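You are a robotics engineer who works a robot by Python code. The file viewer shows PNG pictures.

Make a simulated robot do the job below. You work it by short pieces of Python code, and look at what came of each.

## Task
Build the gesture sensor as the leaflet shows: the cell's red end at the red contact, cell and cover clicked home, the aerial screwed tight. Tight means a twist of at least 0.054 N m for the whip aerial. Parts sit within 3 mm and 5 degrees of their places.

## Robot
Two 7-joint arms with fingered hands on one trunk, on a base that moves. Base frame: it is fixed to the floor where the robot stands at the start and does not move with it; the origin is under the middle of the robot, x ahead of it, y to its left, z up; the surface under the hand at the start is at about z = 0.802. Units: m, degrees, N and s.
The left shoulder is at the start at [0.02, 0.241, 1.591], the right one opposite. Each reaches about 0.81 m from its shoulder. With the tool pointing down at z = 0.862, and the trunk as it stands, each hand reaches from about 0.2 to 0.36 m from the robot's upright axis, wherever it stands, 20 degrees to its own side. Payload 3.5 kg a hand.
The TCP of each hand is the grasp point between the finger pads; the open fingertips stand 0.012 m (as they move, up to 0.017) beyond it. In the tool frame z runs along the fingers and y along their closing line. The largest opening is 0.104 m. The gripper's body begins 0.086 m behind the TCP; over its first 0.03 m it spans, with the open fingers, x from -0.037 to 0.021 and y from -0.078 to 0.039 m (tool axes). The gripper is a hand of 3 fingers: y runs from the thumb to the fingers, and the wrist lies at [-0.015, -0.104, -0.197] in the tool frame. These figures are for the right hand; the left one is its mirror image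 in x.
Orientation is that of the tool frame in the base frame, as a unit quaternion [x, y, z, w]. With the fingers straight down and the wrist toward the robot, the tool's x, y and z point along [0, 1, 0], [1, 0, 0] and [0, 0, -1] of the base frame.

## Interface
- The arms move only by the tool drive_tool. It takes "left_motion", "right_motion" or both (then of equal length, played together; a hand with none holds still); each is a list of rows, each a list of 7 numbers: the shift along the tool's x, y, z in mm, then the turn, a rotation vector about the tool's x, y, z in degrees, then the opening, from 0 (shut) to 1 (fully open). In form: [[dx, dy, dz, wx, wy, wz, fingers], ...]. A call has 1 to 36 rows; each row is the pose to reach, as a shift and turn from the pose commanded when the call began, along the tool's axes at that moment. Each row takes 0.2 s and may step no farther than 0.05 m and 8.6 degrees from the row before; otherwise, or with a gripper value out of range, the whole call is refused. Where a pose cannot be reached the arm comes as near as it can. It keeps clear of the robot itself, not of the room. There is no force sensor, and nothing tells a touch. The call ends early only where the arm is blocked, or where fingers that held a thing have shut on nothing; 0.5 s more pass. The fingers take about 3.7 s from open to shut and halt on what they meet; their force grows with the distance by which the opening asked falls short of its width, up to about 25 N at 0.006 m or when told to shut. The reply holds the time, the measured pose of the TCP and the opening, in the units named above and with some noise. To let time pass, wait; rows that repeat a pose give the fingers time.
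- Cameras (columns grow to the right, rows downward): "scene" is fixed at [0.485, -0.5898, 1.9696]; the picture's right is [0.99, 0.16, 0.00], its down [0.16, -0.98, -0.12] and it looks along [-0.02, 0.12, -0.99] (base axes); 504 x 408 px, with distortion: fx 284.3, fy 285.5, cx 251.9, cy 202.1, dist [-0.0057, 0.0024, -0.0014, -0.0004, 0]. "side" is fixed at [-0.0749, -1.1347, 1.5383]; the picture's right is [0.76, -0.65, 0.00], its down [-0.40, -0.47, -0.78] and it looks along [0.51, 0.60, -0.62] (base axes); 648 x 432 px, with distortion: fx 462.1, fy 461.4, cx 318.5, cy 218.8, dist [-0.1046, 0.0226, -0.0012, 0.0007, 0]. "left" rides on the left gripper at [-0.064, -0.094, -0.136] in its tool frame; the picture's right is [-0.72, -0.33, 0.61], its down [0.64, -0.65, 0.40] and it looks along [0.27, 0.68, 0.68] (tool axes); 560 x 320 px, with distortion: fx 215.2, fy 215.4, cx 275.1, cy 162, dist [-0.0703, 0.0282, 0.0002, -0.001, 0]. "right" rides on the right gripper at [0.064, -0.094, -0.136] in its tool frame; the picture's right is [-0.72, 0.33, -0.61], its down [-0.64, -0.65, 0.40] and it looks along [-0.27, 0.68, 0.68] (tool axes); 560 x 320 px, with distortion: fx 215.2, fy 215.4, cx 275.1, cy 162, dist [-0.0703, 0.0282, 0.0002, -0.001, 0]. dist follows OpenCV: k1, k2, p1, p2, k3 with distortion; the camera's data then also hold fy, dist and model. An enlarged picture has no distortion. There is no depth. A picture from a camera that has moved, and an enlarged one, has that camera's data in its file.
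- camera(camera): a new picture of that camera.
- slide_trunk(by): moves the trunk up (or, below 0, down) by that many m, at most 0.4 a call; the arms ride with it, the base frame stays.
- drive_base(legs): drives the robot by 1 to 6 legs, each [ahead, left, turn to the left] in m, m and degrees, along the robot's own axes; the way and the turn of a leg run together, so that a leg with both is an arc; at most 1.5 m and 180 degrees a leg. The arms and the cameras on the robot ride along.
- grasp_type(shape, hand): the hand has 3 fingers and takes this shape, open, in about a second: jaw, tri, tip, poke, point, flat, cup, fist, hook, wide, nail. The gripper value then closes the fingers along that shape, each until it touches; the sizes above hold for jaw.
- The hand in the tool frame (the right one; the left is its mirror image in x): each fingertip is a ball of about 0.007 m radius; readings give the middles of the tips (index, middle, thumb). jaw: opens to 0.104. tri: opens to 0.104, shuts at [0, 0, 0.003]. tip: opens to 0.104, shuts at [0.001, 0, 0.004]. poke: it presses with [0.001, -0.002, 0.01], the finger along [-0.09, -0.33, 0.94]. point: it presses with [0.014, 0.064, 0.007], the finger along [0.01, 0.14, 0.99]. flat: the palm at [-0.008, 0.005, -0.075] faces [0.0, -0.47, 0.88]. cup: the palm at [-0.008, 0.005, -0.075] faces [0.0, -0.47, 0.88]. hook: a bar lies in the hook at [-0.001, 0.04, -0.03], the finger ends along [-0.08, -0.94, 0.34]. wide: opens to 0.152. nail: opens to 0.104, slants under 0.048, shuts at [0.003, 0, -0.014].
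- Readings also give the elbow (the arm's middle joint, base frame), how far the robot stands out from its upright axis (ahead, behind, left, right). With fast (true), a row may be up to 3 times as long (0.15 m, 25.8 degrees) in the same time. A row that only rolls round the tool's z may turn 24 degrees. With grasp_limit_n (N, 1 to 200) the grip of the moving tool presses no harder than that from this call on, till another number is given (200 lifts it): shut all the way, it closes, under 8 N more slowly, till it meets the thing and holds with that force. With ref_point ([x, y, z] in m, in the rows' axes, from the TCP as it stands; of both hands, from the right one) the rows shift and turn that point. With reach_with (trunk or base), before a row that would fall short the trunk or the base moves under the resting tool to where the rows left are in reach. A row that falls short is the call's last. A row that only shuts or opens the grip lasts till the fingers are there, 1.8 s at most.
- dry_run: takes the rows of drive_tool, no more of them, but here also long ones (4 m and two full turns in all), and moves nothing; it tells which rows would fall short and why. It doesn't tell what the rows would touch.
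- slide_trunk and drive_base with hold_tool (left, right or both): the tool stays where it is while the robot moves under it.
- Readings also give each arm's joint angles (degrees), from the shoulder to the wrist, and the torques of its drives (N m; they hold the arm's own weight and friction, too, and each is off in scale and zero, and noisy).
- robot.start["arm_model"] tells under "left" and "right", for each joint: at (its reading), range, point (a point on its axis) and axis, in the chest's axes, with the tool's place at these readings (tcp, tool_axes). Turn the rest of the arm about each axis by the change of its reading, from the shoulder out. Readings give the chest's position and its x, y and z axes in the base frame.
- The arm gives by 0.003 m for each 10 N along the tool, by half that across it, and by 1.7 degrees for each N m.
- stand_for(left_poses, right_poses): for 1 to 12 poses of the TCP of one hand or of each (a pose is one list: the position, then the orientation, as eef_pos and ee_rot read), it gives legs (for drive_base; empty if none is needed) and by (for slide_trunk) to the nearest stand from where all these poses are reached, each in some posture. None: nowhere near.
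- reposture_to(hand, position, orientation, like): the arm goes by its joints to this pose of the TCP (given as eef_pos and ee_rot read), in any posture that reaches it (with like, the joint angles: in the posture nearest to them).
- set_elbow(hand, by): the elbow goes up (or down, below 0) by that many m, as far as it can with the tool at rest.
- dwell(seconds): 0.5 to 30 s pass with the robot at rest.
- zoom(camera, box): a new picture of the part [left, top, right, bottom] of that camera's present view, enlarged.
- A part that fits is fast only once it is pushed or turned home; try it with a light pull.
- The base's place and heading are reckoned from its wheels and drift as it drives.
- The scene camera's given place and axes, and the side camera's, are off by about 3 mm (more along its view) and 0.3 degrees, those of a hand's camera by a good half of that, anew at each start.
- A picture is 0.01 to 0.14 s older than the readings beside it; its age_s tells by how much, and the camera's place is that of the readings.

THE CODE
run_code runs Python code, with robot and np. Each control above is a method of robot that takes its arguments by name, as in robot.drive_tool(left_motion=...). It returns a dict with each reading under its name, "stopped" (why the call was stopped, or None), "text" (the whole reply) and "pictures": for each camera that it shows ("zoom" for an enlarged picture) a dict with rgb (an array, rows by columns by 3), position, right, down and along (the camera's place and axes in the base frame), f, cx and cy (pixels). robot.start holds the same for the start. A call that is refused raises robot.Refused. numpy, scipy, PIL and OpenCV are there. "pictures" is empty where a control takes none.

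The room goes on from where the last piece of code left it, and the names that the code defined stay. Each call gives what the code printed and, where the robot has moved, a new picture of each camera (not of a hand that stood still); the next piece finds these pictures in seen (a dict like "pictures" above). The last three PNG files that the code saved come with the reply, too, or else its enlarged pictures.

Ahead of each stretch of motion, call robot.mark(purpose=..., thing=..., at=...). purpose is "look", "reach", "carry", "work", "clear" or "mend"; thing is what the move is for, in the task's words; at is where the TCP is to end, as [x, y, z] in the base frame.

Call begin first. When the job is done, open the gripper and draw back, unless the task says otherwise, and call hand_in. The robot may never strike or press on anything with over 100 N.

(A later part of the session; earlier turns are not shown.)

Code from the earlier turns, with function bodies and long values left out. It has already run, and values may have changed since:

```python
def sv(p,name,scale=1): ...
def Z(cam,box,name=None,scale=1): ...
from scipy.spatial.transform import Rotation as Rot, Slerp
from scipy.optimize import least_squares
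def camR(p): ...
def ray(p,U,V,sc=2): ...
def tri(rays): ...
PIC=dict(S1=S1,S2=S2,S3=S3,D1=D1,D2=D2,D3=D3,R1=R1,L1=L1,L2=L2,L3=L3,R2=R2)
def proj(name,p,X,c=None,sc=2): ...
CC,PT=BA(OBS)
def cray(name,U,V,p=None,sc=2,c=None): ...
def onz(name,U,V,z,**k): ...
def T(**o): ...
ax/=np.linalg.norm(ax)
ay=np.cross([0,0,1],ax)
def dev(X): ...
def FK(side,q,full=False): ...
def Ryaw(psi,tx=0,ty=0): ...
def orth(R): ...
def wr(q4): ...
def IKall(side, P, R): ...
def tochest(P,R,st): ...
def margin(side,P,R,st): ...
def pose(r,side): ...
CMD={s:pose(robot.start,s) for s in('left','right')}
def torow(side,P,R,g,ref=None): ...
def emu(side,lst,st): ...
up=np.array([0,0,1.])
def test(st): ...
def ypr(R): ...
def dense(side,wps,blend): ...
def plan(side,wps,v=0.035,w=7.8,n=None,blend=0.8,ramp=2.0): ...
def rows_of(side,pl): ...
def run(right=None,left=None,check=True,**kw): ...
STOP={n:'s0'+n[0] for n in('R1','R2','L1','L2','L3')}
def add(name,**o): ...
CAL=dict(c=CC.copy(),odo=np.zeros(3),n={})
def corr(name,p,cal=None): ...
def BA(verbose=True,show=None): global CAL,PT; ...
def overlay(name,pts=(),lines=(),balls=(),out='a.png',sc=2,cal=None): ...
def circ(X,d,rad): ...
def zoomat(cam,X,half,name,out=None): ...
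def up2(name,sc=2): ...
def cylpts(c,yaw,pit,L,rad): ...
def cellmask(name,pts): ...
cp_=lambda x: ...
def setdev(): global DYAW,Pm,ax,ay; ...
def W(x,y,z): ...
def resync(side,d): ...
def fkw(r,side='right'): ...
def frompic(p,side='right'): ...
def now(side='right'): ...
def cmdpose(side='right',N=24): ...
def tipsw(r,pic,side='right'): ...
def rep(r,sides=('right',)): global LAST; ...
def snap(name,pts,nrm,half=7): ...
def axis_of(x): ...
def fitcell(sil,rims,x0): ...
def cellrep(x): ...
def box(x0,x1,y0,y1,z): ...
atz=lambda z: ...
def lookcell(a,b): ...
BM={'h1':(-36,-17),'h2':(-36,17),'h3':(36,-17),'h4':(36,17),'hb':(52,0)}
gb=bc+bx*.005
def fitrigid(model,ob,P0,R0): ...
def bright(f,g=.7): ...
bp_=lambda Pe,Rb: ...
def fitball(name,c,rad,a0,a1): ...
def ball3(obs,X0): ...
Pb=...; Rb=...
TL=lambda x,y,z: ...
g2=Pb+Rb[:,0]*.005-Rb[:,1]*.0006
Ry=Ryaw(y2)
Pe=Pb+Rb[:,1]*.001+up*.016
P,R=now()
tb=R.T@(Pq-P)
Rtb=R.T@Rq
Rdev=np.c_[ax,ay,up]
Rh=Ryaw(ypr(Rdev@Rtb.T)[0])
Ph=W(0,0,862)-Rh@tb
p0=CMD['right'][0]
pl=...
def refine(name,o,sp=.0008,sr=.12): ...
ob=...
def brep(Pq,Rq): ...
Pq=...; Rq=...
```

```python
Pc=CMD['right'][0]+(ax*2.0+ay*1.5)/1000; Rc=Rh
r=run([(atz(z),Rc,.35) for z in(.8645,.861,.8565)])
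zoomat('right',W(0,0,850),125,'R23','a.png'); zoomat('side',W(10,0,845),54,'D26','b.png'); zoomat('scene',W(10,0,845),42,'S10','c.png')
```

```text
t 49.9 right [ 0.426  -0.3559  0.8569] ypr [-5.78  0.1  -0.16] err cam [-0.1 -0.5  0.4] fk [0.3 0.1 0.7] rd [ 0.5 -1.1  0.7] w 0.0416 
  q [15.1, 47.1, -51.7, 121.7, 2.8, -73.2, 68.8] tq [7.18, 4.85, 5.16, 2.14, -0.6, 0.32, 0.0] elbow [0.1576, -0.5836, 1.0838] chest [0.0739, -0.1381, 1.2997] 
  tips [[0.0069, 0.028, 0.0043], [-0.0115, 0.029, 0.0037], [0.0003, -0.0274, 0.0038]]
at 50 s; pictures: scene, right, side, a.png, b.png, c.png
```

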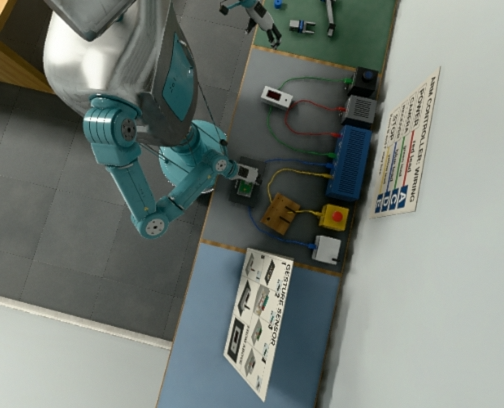

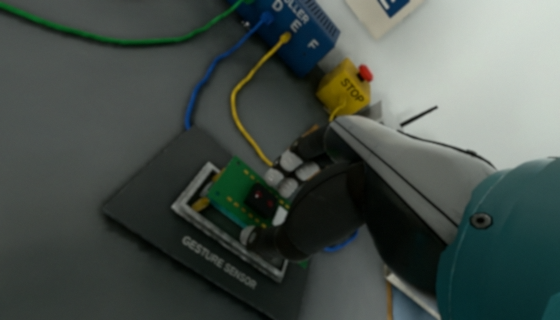

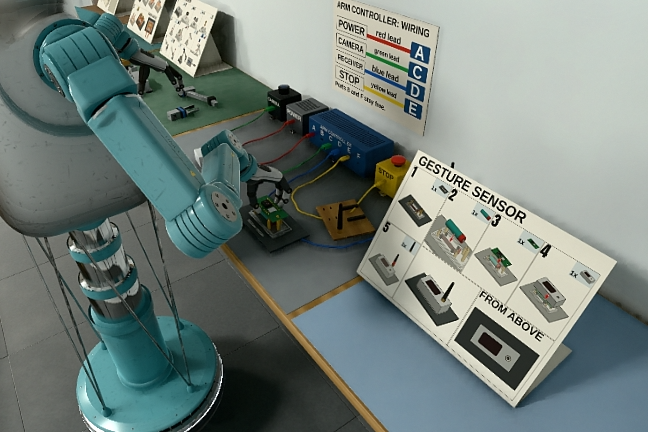

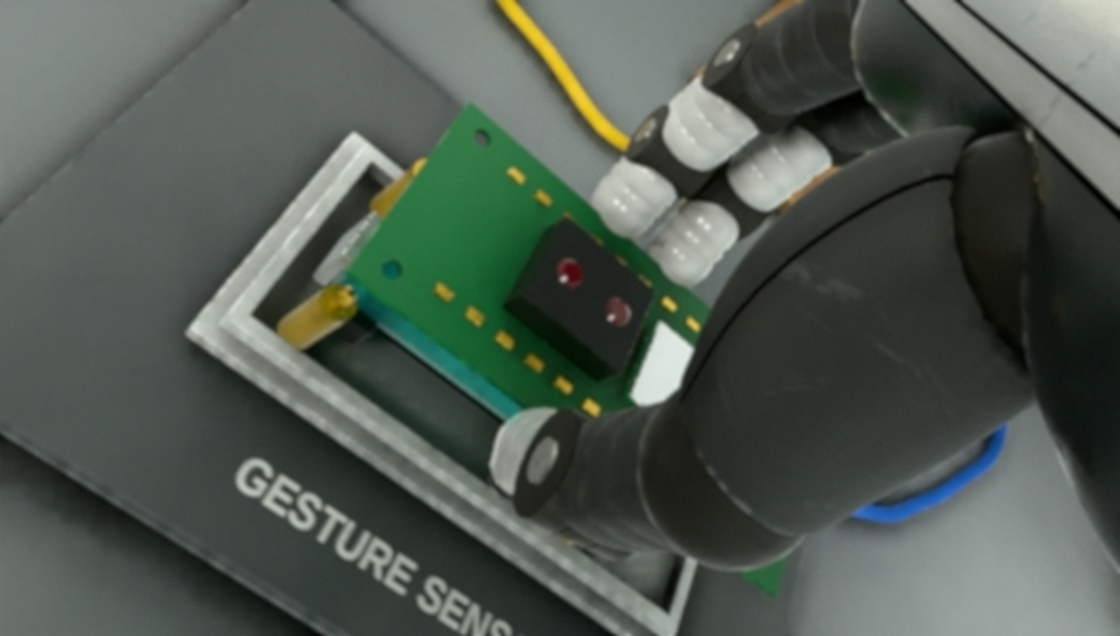

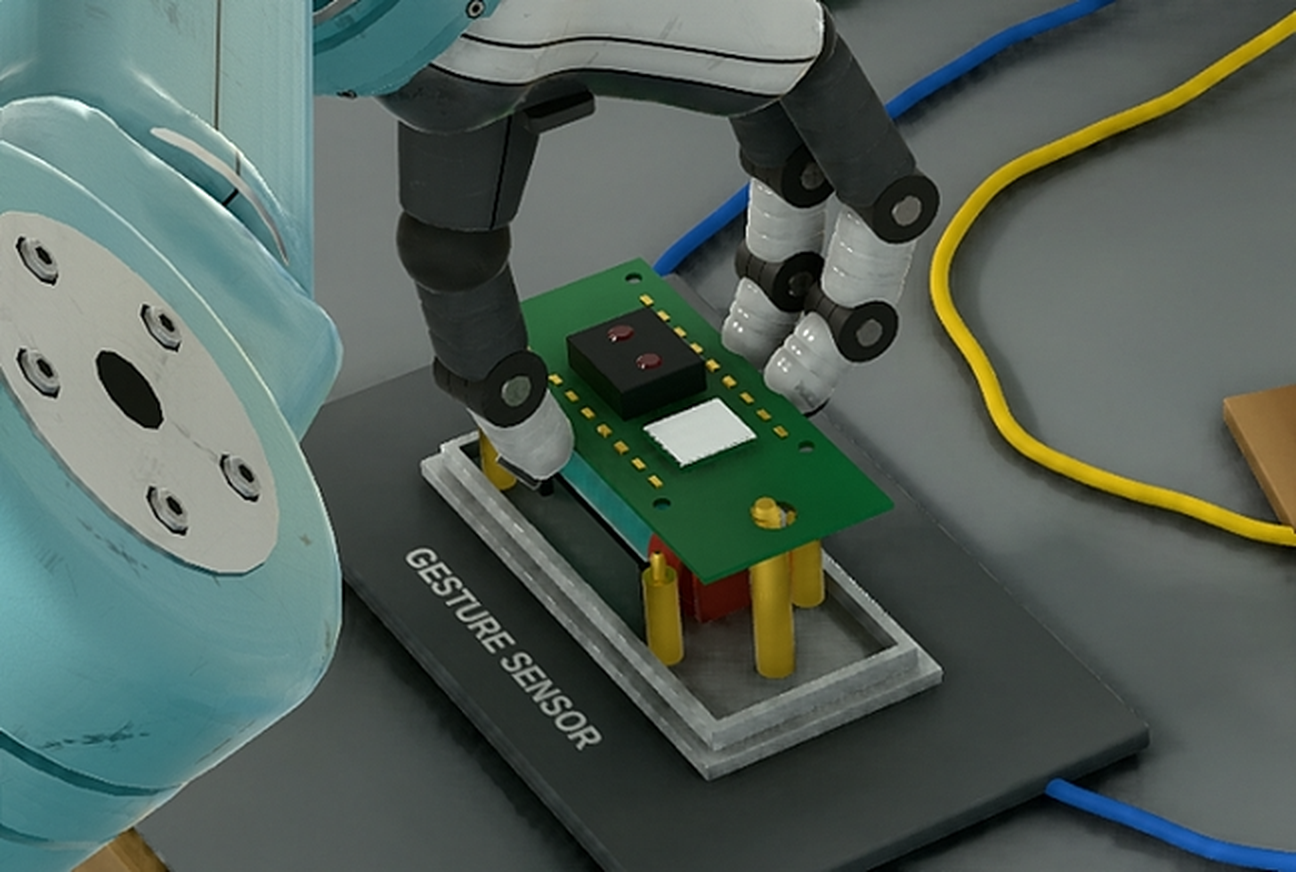

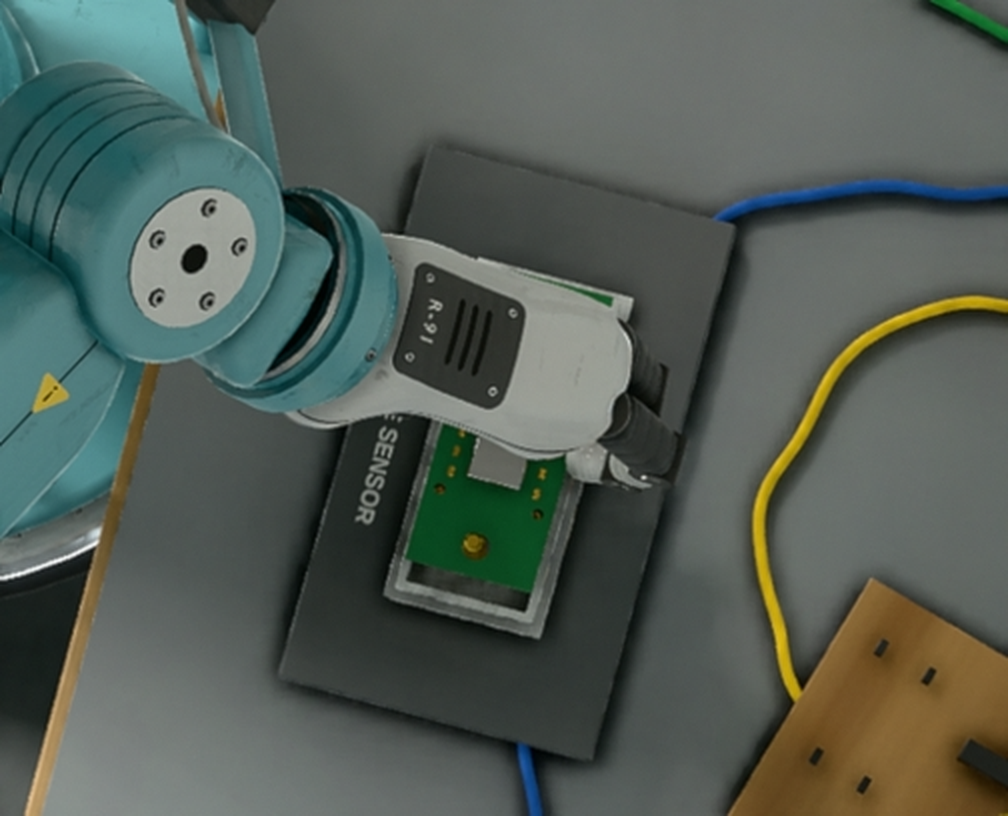

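```python
refine('R23',dict(c1=(185,332),c2=(354,130),P1=(346,298)))
ob={'S10':dict(h3=(440,489),h4=(538,514),hb=(475,546),b3=(404,557),b4=(532,593)),'D26':dict(h2=(633,278),h3=(661,504),h4=(807,447),hb=(774,516),b3=(705,579),b4=(894,503),b2=(637,258)),'R23':dict(h1=(392,270),h2=(481,138),b1=(345,272),b2=(471,103))}
for use in(('S10','D26'),('D26','R23'),('S10','D26','R23')):
    Pq,Rq=fitrigid(BM,{n:ob[n] for n in use},W(0,0,853),Rdev); brep(Pq,Rq)
zoomat('side',PT['stud'],18,'D27','a.png'); zoomat('scene',PT['stud'],14,'S11','b.png')
```

```text
refine [ 1.11  0.89 -0.04] [-0.    0.13  0.  ] [-1.   0.7 -1.2  2.3  1.8 -2.9]
res [-0.6 -1.2 -0.4 -0.   0.8  0.6  0.3  1.2 -0.4 -0.8 -0.8  0.5  1.   0.1 -1.2  0.3  0.5 -0.6  0.3 -0.  -1.   0.2  1.6 -0.5]
h1 [  1.14   0.84 853.82] h2 [  1.13   0.84 853.61] h3 [  1.14   0.85 853.35] h4 [  1.13   0.85 853.14] hb [  1.14   0.86 853.14] rot [-0.36  0.37  0.01]
res [ 0.9 -1.6  1.2 -0.9 -0.6  0.4  0.7 -0.5 -0.1 -0.4 -0.7  1.3  3.5 -2.6 -1.9  1.7  0.3  1.8  0.1  0.  -1.4  0.1]
h1 [  1.29   1.14 854.6 ] h2 [  1.43   1.14 854.2 ] h3 [  1.29   0.83 853.71] h4 [  1.43   0.83 853.31] hb [  1.36   0.76 853.31] rot [-0.68  0.71 -0.24]
res [-0.7 -1.1 -0.5  0.6  0.6  0.9 -0.   1.2 -0.8 -0.1  0.8 -1.7  1.3 -1.  -0.5  0.3  0.8 -0.6  0.1 -0.4 -0.6  1.2  3.4 -2.7 -2.1  1.4  0.   1.6 -0.1 -0.2 -1.7
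 -0.2]
h1 [  1.24   1.16 854.6 ] h2 [  1.37   1.15 854.19] h3 [  1.24   0.88 853.67] h4 [  1.36   0.88 853.26] hb [  1.3    0.82 853.26] rot [-0.69  0.74 -0.21]
at 50 s; pictures: a.png, b.png
```

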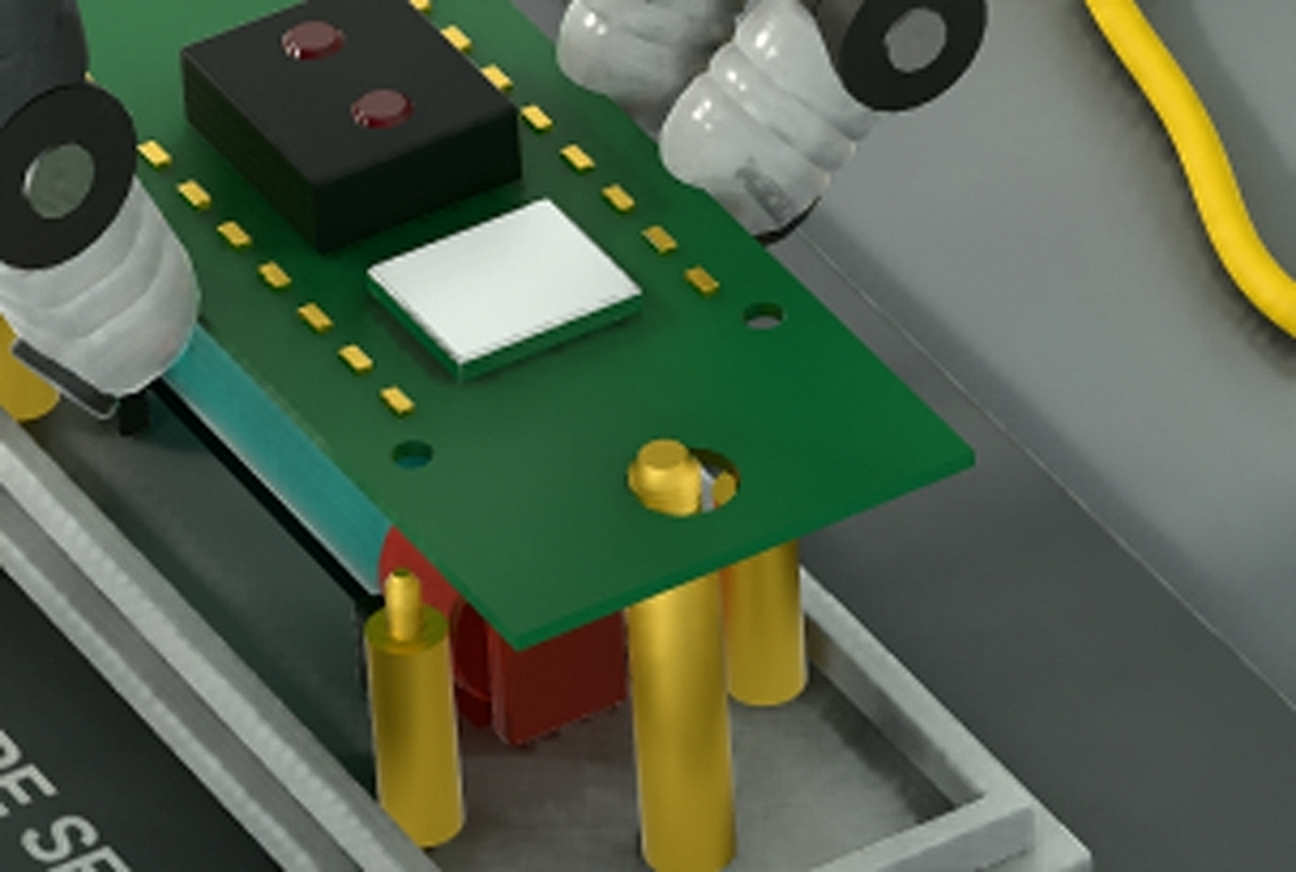

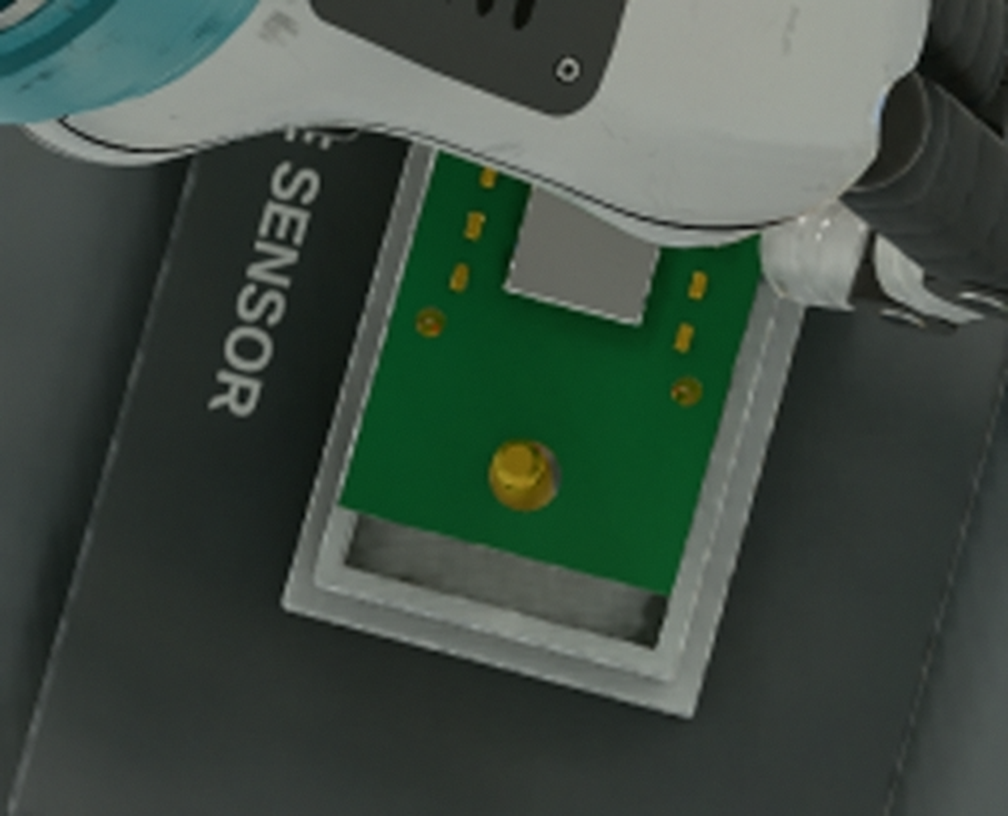

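```python
Pc=CMD['right'][0]+(ax*-1.05+ay*-.85)/1000
r=run([(atz(z),Rc,.35) for z in(.8555,.853,.850,.847)])
zoomat('right',W(0,0,850),125,'R24','a.png'); zoomat('side',W(10,0,845),54,'D28','b.png'); zoomat('scene',PT['stud'],14,'S12','c.png')
```

```text
t 50.9 right [ 0.4257 -0.3534  0.8478] ypr [-5.88  0.03 -0.18] err cam [0.3 0.8 0.8] fk [0.3 0.4 1.1] rd [0.5 0.3 2. ] w 0.0416 
  q [14.5, 46.3, -52.1, 120.2, 1.5, -72.1, 69.1] tq [6.48, 4.8, 5.18, 2.32, -0.56, 0.34, 0.01] elbow [0.1536, -0.5805, 1.0824] chest [0.0739, -0.1381, 1.2997] 
  tips [[0.0069, 0.028, 0.0043], [-0.0115, 0.029, 0.0037], [0.0003, -0.0274, 0.0038]]
at 51 s; pictures: scene, right, side, a.png, b.png, c.png
```

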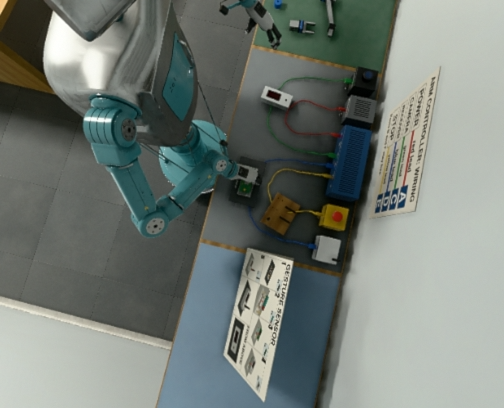

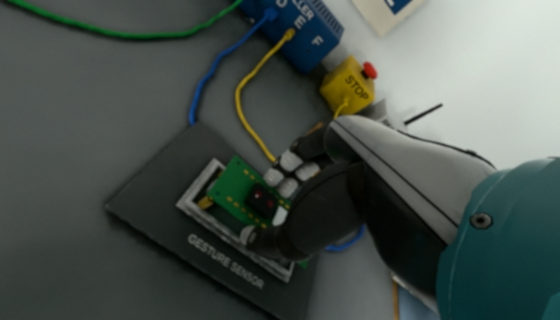

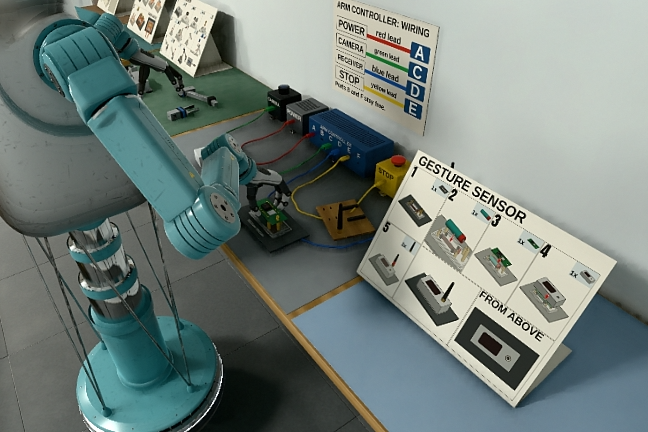

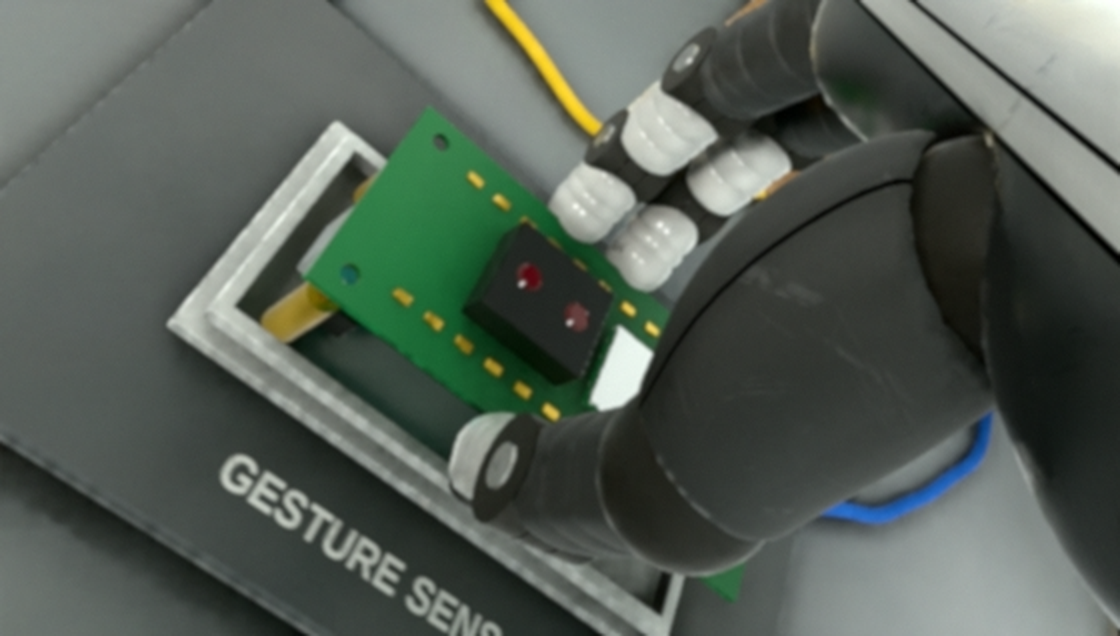

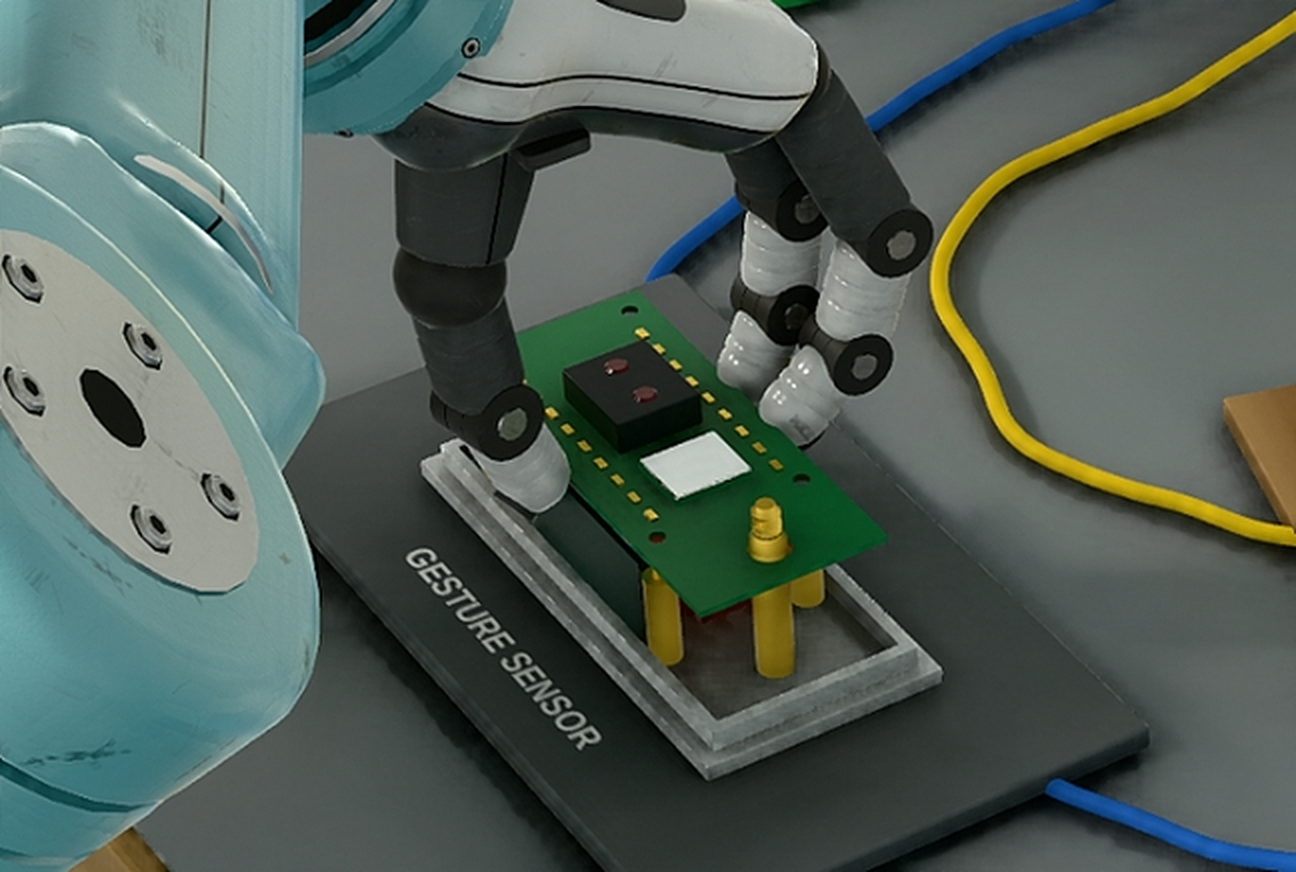

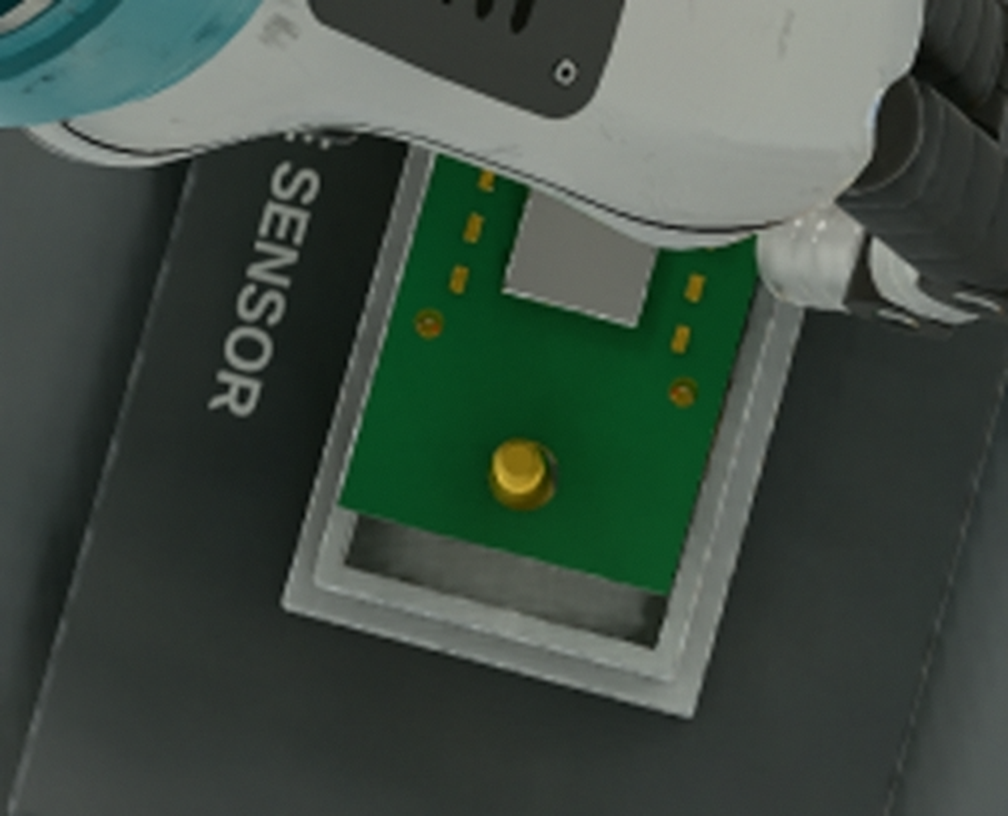

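```python
refine('R24',dict(c1=(165,323),c2=(337,120)))
ob={'S12':dict(h3=(429,325),h4=(682,393),hb=(523,474),b3=(339,505),b4=(669,596)),'D28':dict(h2=(629,311),h3=(657,538),h4=(802,480),b3=(701,612),b4=(889,536),b2=(633,291)),'R24':dict(h1=(350,273),h2=(441,142),b1=(303,275),b2=(430,106))}
for use in(('S12','D28'),('D28','R24'),('S12','D28','R24')):
    Pq,Rq=fitrigid(BM,{n:ob[n] for n in use},W(0,0,844),Rdev); brep(Pq,Rq)
print(proj('S12',PIC['S12'],[PT['stud'],PT['P3'],PT['P4'],PT['c3'],PT['c4']]))
```

```text
refine [ 0.34 -0.3  -0.5 ] [-0.01  0.02  0.06] [ 1.2  0.  -1.5  0. ]
res [-0.9 -1.6  0.9 -2.3  0.1  1.5 -1.3  1.1 -0.9 -2.5 -0.3  0.6  2.3 -0.6  0.2  0.4  1.7  0.3  0.2  0.3  2.  -0.4]
h1 [  0.18  -0.14 844.91] h2 [  0.07  -0.14 844.63] h3 [  0.18   0.1  844.47] h4 [  0.07   0.1  844.2 ] hb [  0.13   0.15 844.24] rot [-0.46  0.35  0.19]
res [ 1.  -0.9  1.2 -1.2 -0.4  0.1 -0.2  0.1 -0.9  0.5  3.5 -2.  -1.   1.9 -0.6  0.6  0.9  0.3 -1.5 -0.2]
h1 [  0.01   0.18 845.14] h2 [  0.12   0.18 844.93] h3 [  0.01  -0.05 844.58] h4 [  0.12  -0.06 844.37] hb [  0.06  -0.11 844.35] rot [-0.36  0.45 -0.19]
res [-0.2 -2.1  1.2 -1.8  0.1  1.5 -1.5  0.3 -1.5 -1.9  1.4 -0.6  2.4 -0.9  0.6  0.3  1.2  0.4  0.2  0.6  3.9 -1.7 -0.6  2.  -0.6  0.6  1.4  0.5 -1.5 -0.2]
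h1 [  0.09   0.27 845.04] h2 [  0.14   0.26 844.83] h3 [  0.09   0.16 844.46] h4 [  0.14   0.16 844.25] hb [  0.12   0.14 844.22] rot [-0.36  0.46 -0.08]
[[517.7706 456.9314]
 [428.8373 326.1704]
 [683.4102 394.9691]
 [283.1457 601.4737]
 [691.3609 711.7909]]
at 51 s; pictures: none, as the robot has not moved
```

```python
r=run([(atz(z),Rc,.35) for z in(.845,.8425,.840,.8385)])
zoomat('right',W(0,0,850),125,'R25','a.png'); zoomat('side',W(10,0,845),54,'D29'); overlay('D29',pts=bp_(W(0,0,836.4),Rdev),out='b.png')
```

```text
t 52.0 right [ 0.425  -0.3543  0.8384] ypr [-5.93  0.03 -0.15] err cam [-0.3 -0.1 -0.1] fk [0.5 0.1 0.7] rd [-0.1 -0.9  1.2] w 0.0416 
  q [14.0, 45.7, -52.3, 118.5, 0.6, -70.7, 69.3] tq [5.94, 5.0, 4.68, 2.19, -0.5, 0.23, 0.03] elbow [0.154, -0.5782, 1.0766] chest [0.0738, -0.1381, 1.2997] 
  tips [[0.0069, 0.028, 0.0043], [-0.0115, 0.029, 0.0037], [0.0003, -0.0274, 0.0038]]
at 52 s; pictures: scene, right, side, a.png, b.png
```

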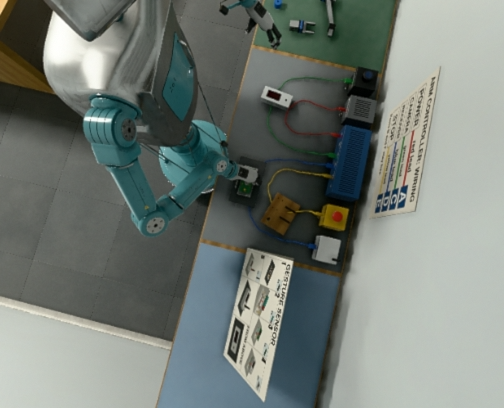

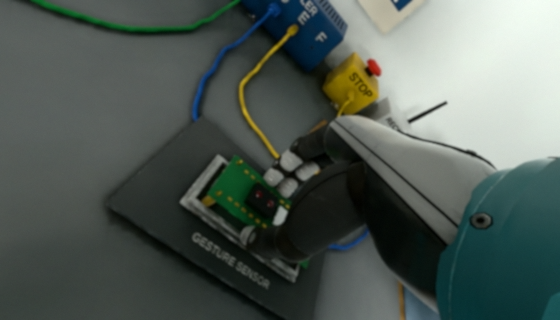

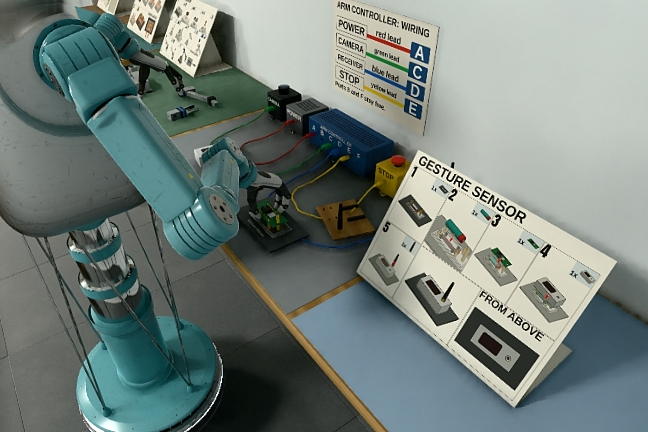

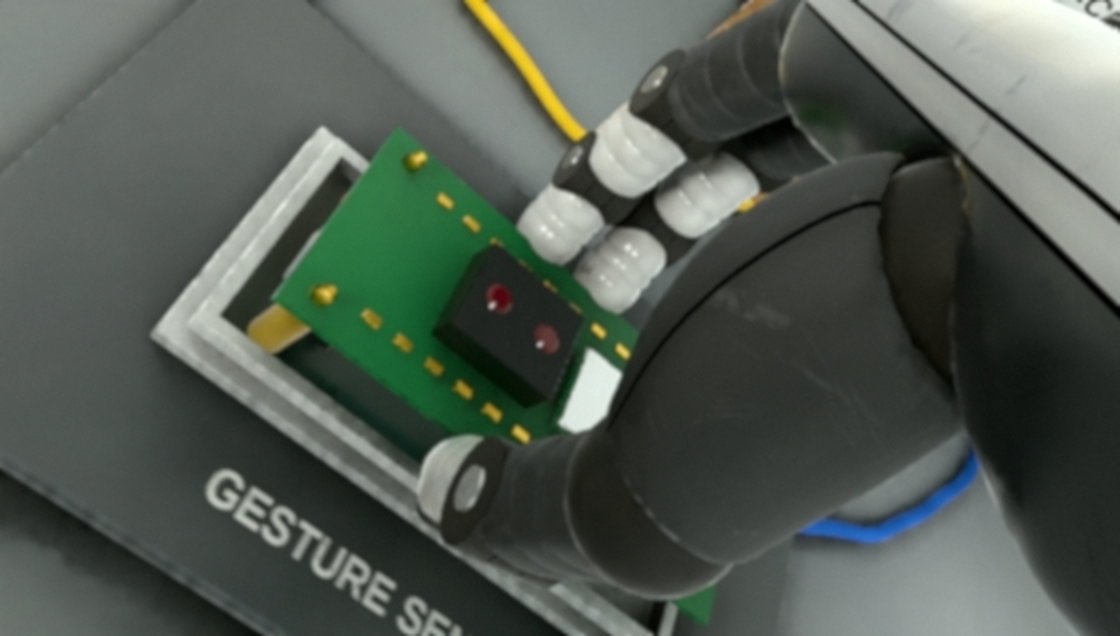

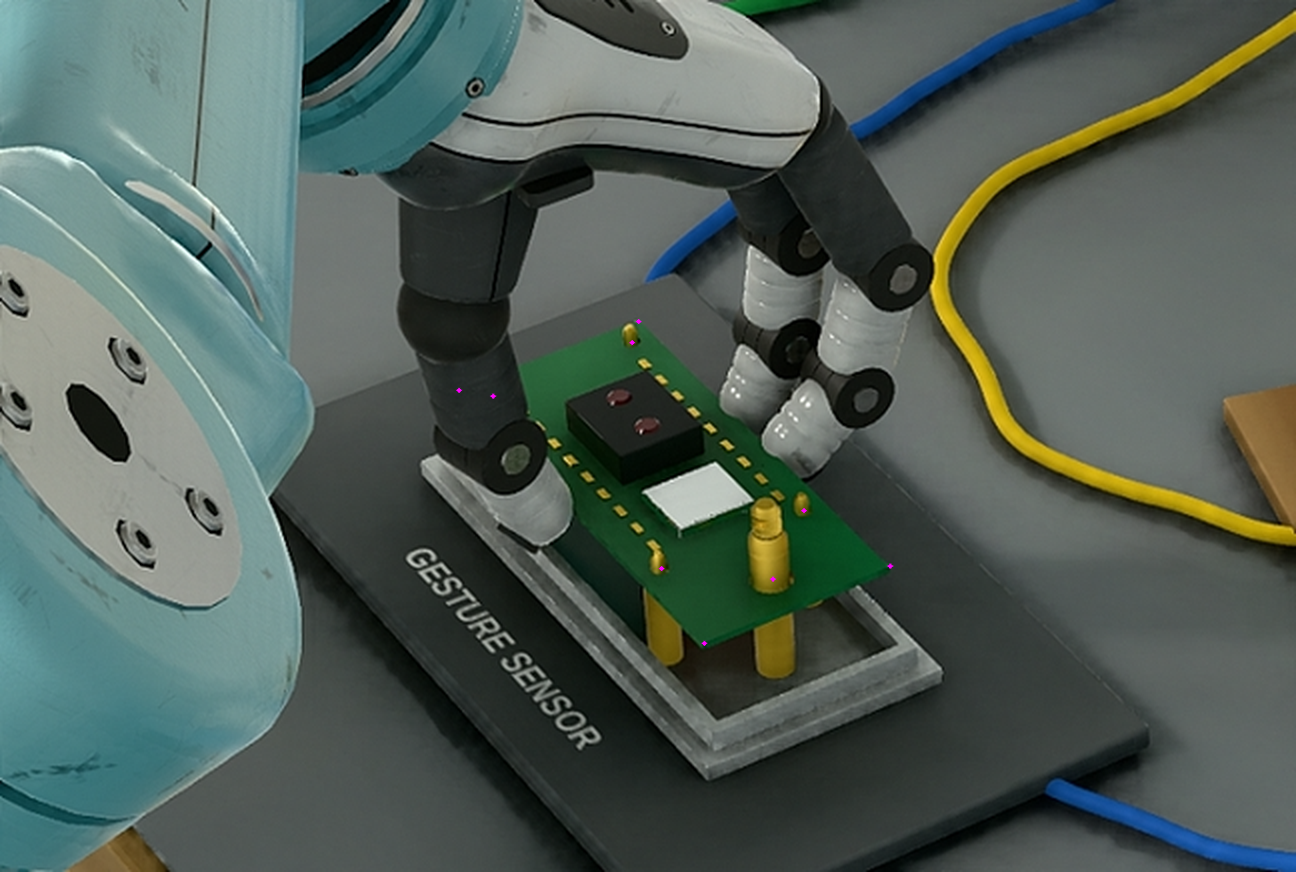

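```python
vc=np.mean([PT[k] for k in('v1','v2','v3','v4')],0); vx=PT['v3']+PT['v4']-PT['v1']-PT['v2']; vx[2]=0; vx/=np.linalg.norm(vx); vy=np.cross(up,vx); vyaw=np.degrees(np.arctan2(vx[1],vx[0])); Rv=np.c_[vx,vy,up]
print(vc,vyaw); 
for k in('v1','v2','v3','v4','vh','v1b','v2b'): print(k,(Rv.T@(PT[k]-vc)*1000).round(1))
robot.mark(purpose='clear',thing='board',at=atz(.87).round(4).tolist())
r=run([(atz(.8385),Rc,.40),(atz(.8385),Rc,.455),(atz(.8385),Rc,.51)])
gv=vc-up*.008-vx*.001; y3=vyaw+90
robot.mark(purpose='reach',thing='cover',at=gv.round(4).tolist())
p0=atz(.8385)
pl=plan('right',[(atz(.868)+[0,.004,0],Rc,.56),(np.r_[(p0*.8+gv*.2)[:2],.89],Ryaw(10),.6),(np.r_[(p0*.2+gv*.8)[:2],.885],Ryaw(66),.70),(np.r_[gv[:2],.872],Ryaw(y3),.72),(gv+up*.02,Ryaw(y3),.72)],v=.034,blend=.5)
pl+= [(gv+up*z,Ryaw(y3),.72) for z in(.012,.005,0)]; print(len(pl))
r=run(pl)
VM={'v1':(-62,28,0),'v2':(-62,-28,0),'v3':(62,28,0),'v4':(62,-28,0),'vh':(42,0,0),'v1b':(-62,28,-34),'v2b':(-62,-28,-34),'v3b':(62,28,-34),'v4b':(62,-28,-34)}
vp_=lambda P,R:[P+R@np.array(v)/1000 for v in VM.values()]
zoomat('right',gv,140,'R26'); overlay('R26',pts=vp_(vc,Rv)); zoomat('left',gv,80,'L5'); overlay('L5',pts=vp_(vc,Rv),out='b.png'); zoomat('side',W(10,0,845),54,'D30'); overlay('D30',pts=bp_(W(0,0,836.4),Rdev),out='c.png')
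```

```text
[0.491  0.0123 0.8376] -12.593908002003129
v1 [-61.7  27.5   0.2]
v2 [-61.6 -27.5   0. ]
v3 [61.5 27.4  0.1]
v4 [ 61.8 -27.4  -0.4]
vh [41.3 -0.2  0.6]
v1b [-62.5  26.9 -33.3]
v2b [-62.1 -27.4 -34.1]
t 53.4 right [ 0.4251 -0.3543  0.8382] ypr [-5.93  0.05 -0.15] err cam [-0.3 -0.1 -0.3] fk [0.6 0.1 0.6] rd [-0.1 -0.9  1. ] w 0.0516 
  q [14.0, 45.7, -52.3, 118.5, 0.6, -70.7, 69.3] tq [6.64, 5.03, 4.93, 2.27, -0.53, 0.24, 0.02] elbow [0.154, -0.5782, 1.0766] chest [0.0739, -0.1381, 1.2997] 
  tips [[0.0061, 0.0329, 0.0036], [-0.0106, 0.0337, 0.0036], [0.0005, -0.0345, 0.0031]]
19
t 57.6 right [0.4913 0.0132 0.828 ] ypr [77.64 -0.1  -0.11] err cam [ 1.3  0.7 -1.6] fk [ 0.3  0.  -0.7] rd [ 0.7  0.4 -1. ] w 0.0743 
  q [55.3, -8.4, -82.5, 47.2, 70.4, -39.8, -29.2] tq [13.26, -4.45, 5.2, 1.64, 0.25, 0.41, 0.0] elbow [0.328, -0.306, 1.1203] chest [0.0726, -0.1379, 1.3009] 
  tips [[0.0066, 0.0433, 0.004], [-0.0107, 0.0441, 0.0037], [-0.0007, -0.045, 0.0033]]
at 58 s; pictures: scene, right, side, a.png, b.png, c.png
```

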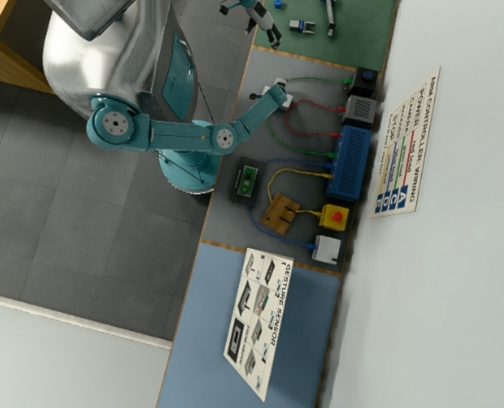

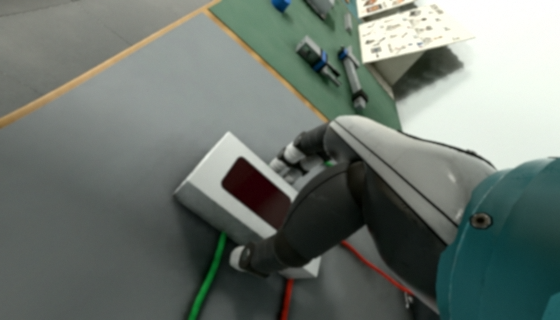

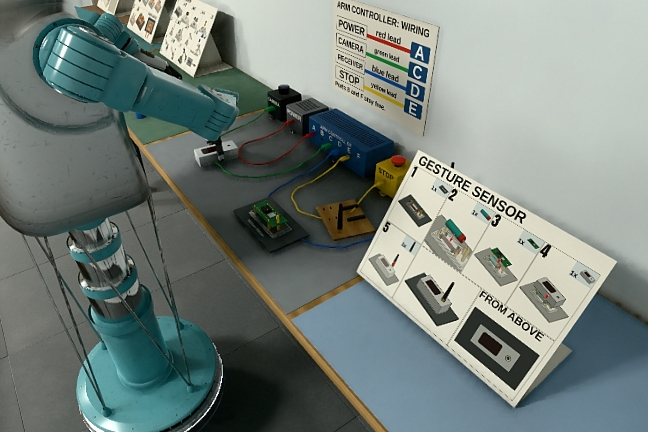

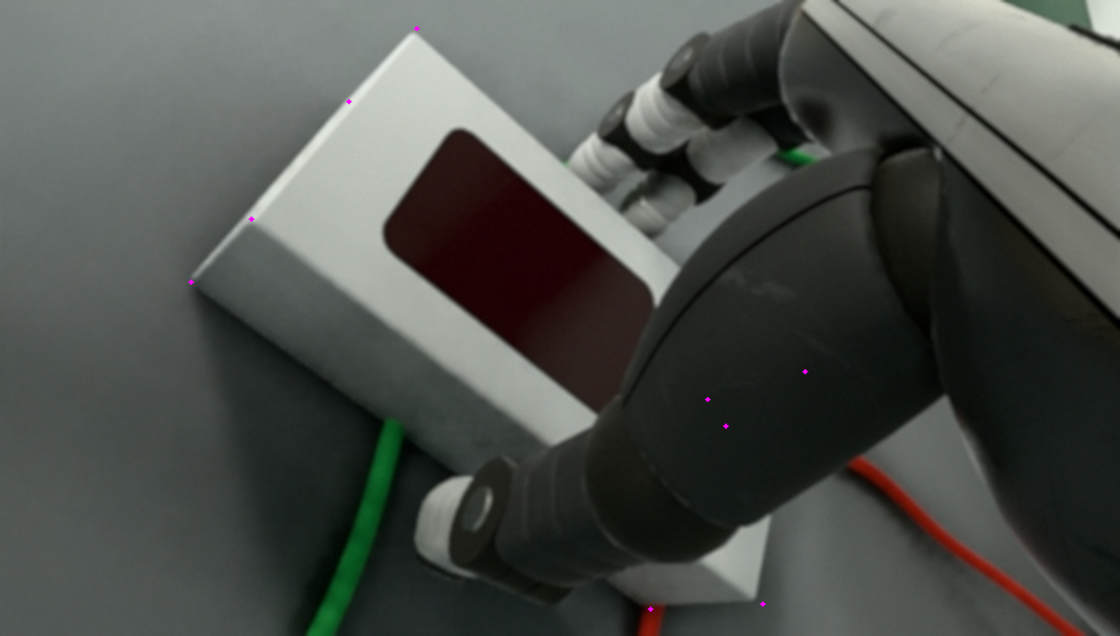

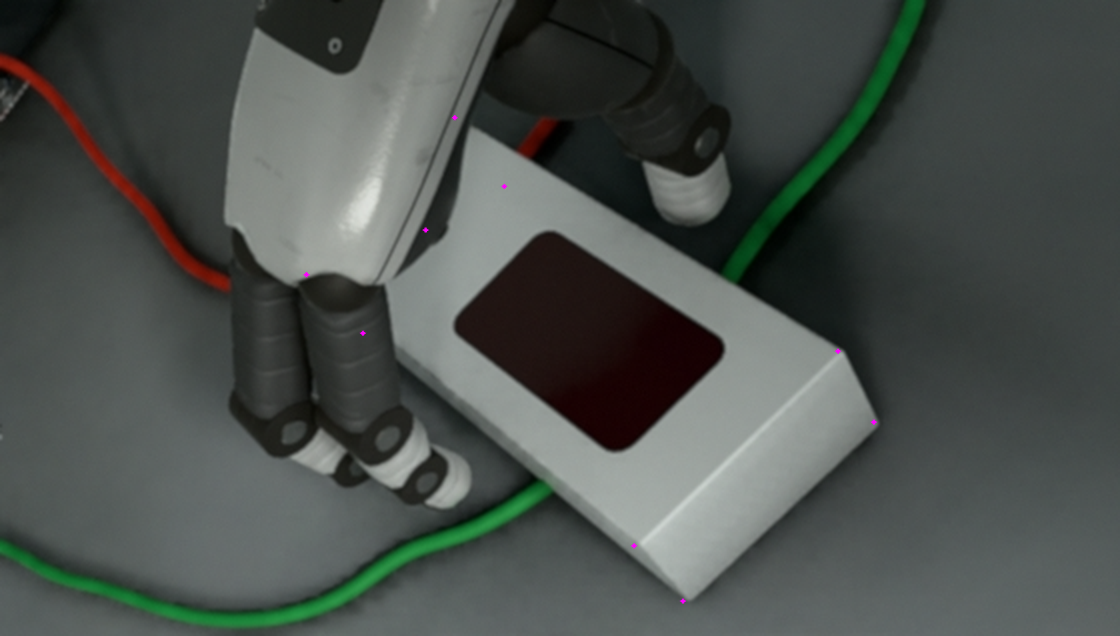

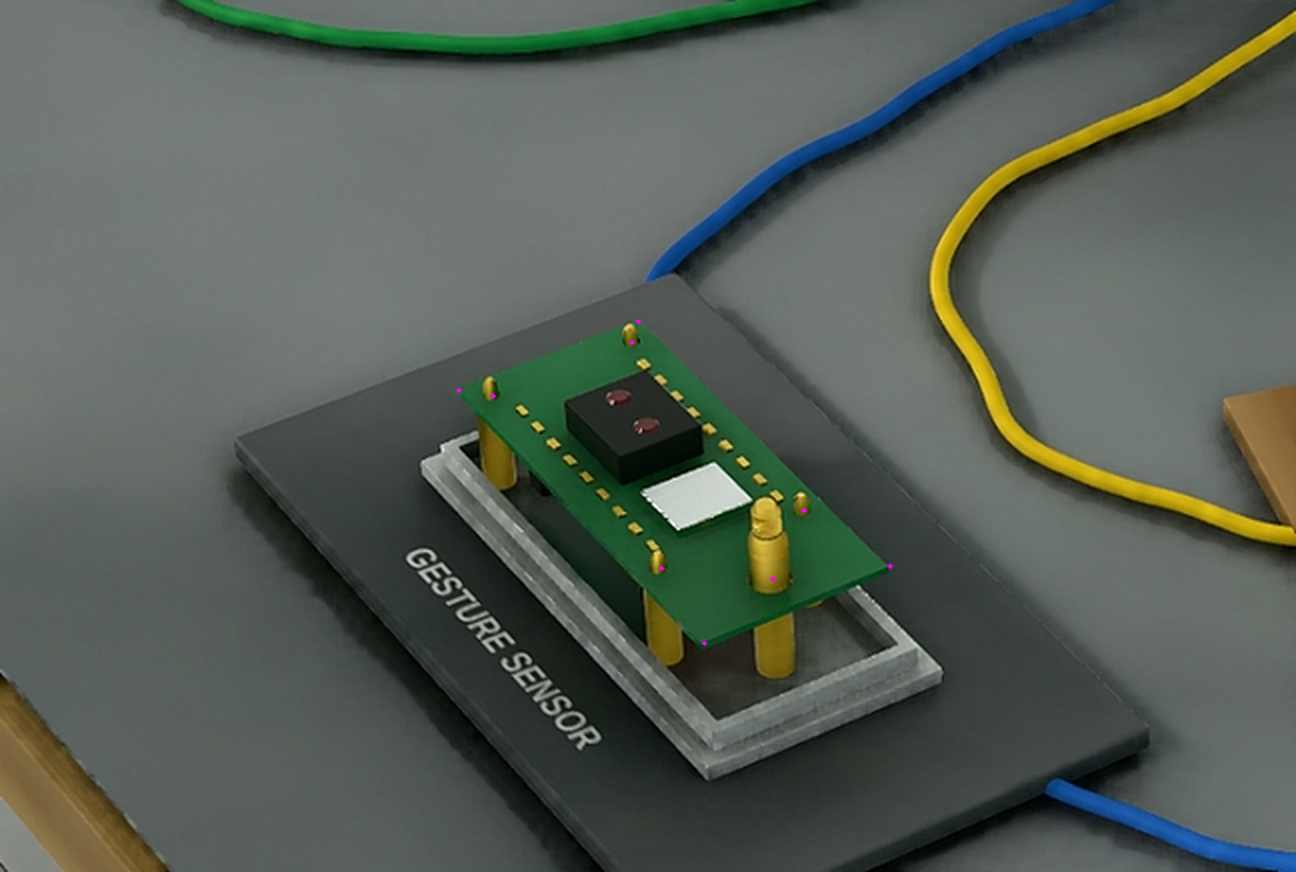

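```python
Ry=Ryaw(y3)
r=run([(gv,Ry,g_) for g_ in(.62,.55,.44)],grasp_limit_n=20)
robot.mark(purpose='carry',thing='cover',at=W(9,0,839).round(4).tolist())
r=run([(gv+up*z,Ry,.44) for z in(.005,.016,.03)])
zoomat('right',gv+up*.03,140,'R27'); overlay('R27',pts=vp_(vc+up*.03,Rv)); zoomat('left',gv+up*.03,80,'L6'); overlay('L6',pts=vp_(vc+up*.03,Rv),out='b.png'); zoomat('side',gv+up*.03,54,'D31'); overlay('D31',pts=vp_(vc+up*.03,Rv),out='c.png')
```

```text
t 59.6 right [0.4915 0.0129 0.8281] ypr [77.59 -0.1  -0.11] err cam [ 1.4  0.4 -1.5] fk [ 0.3 -0.  -0.6] rd [ 0.8  0.2 -1. ] w 0.0489 
  q [55.3, -8.4, -82.5, 47.2, 70.4, -39.8, -29.1] tq [13.6, -5.02, 5.24, 1.59, 0.21, 0.54, 0.01] elbow [0.328, -0.306, 1.1203] chest [0.0726, -0.138, 1.3009] 
  tips [[0.0051, 0.0328, 0.0038], [-0.0119, 0.0316, 0.0034], [0.0005, -0.0334, 0.0031]]
t 60.6 right [0.4912 0.0119 0.861 ] ypr [77.61 -0.04 -0.19] err cam [ 1.2 -0.6  1.4] fk [ 1.8 -0.6  2. ] rd [ 3.  -1.5  1. ] w 0.0492 
  q [59.5, -5.1, -85.1, 55.8, 69.6, -42.1, -21.0] tq [14.18, -4.25, 5.85, 1.29, 0.23, 0.61, -0.03] elbow [0.3419, -0.3236, 1.131] chest [0.0728, -0.1381, 1.3007] 
  tips [[0.0051, 0.0328, 0.0038], [-0.0119, 0.0316, 0.0034], [0.0, -0.0332, 0.0027]]
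at 61 s; pictures: scene, right, side, a.png, b.png, c.png
```

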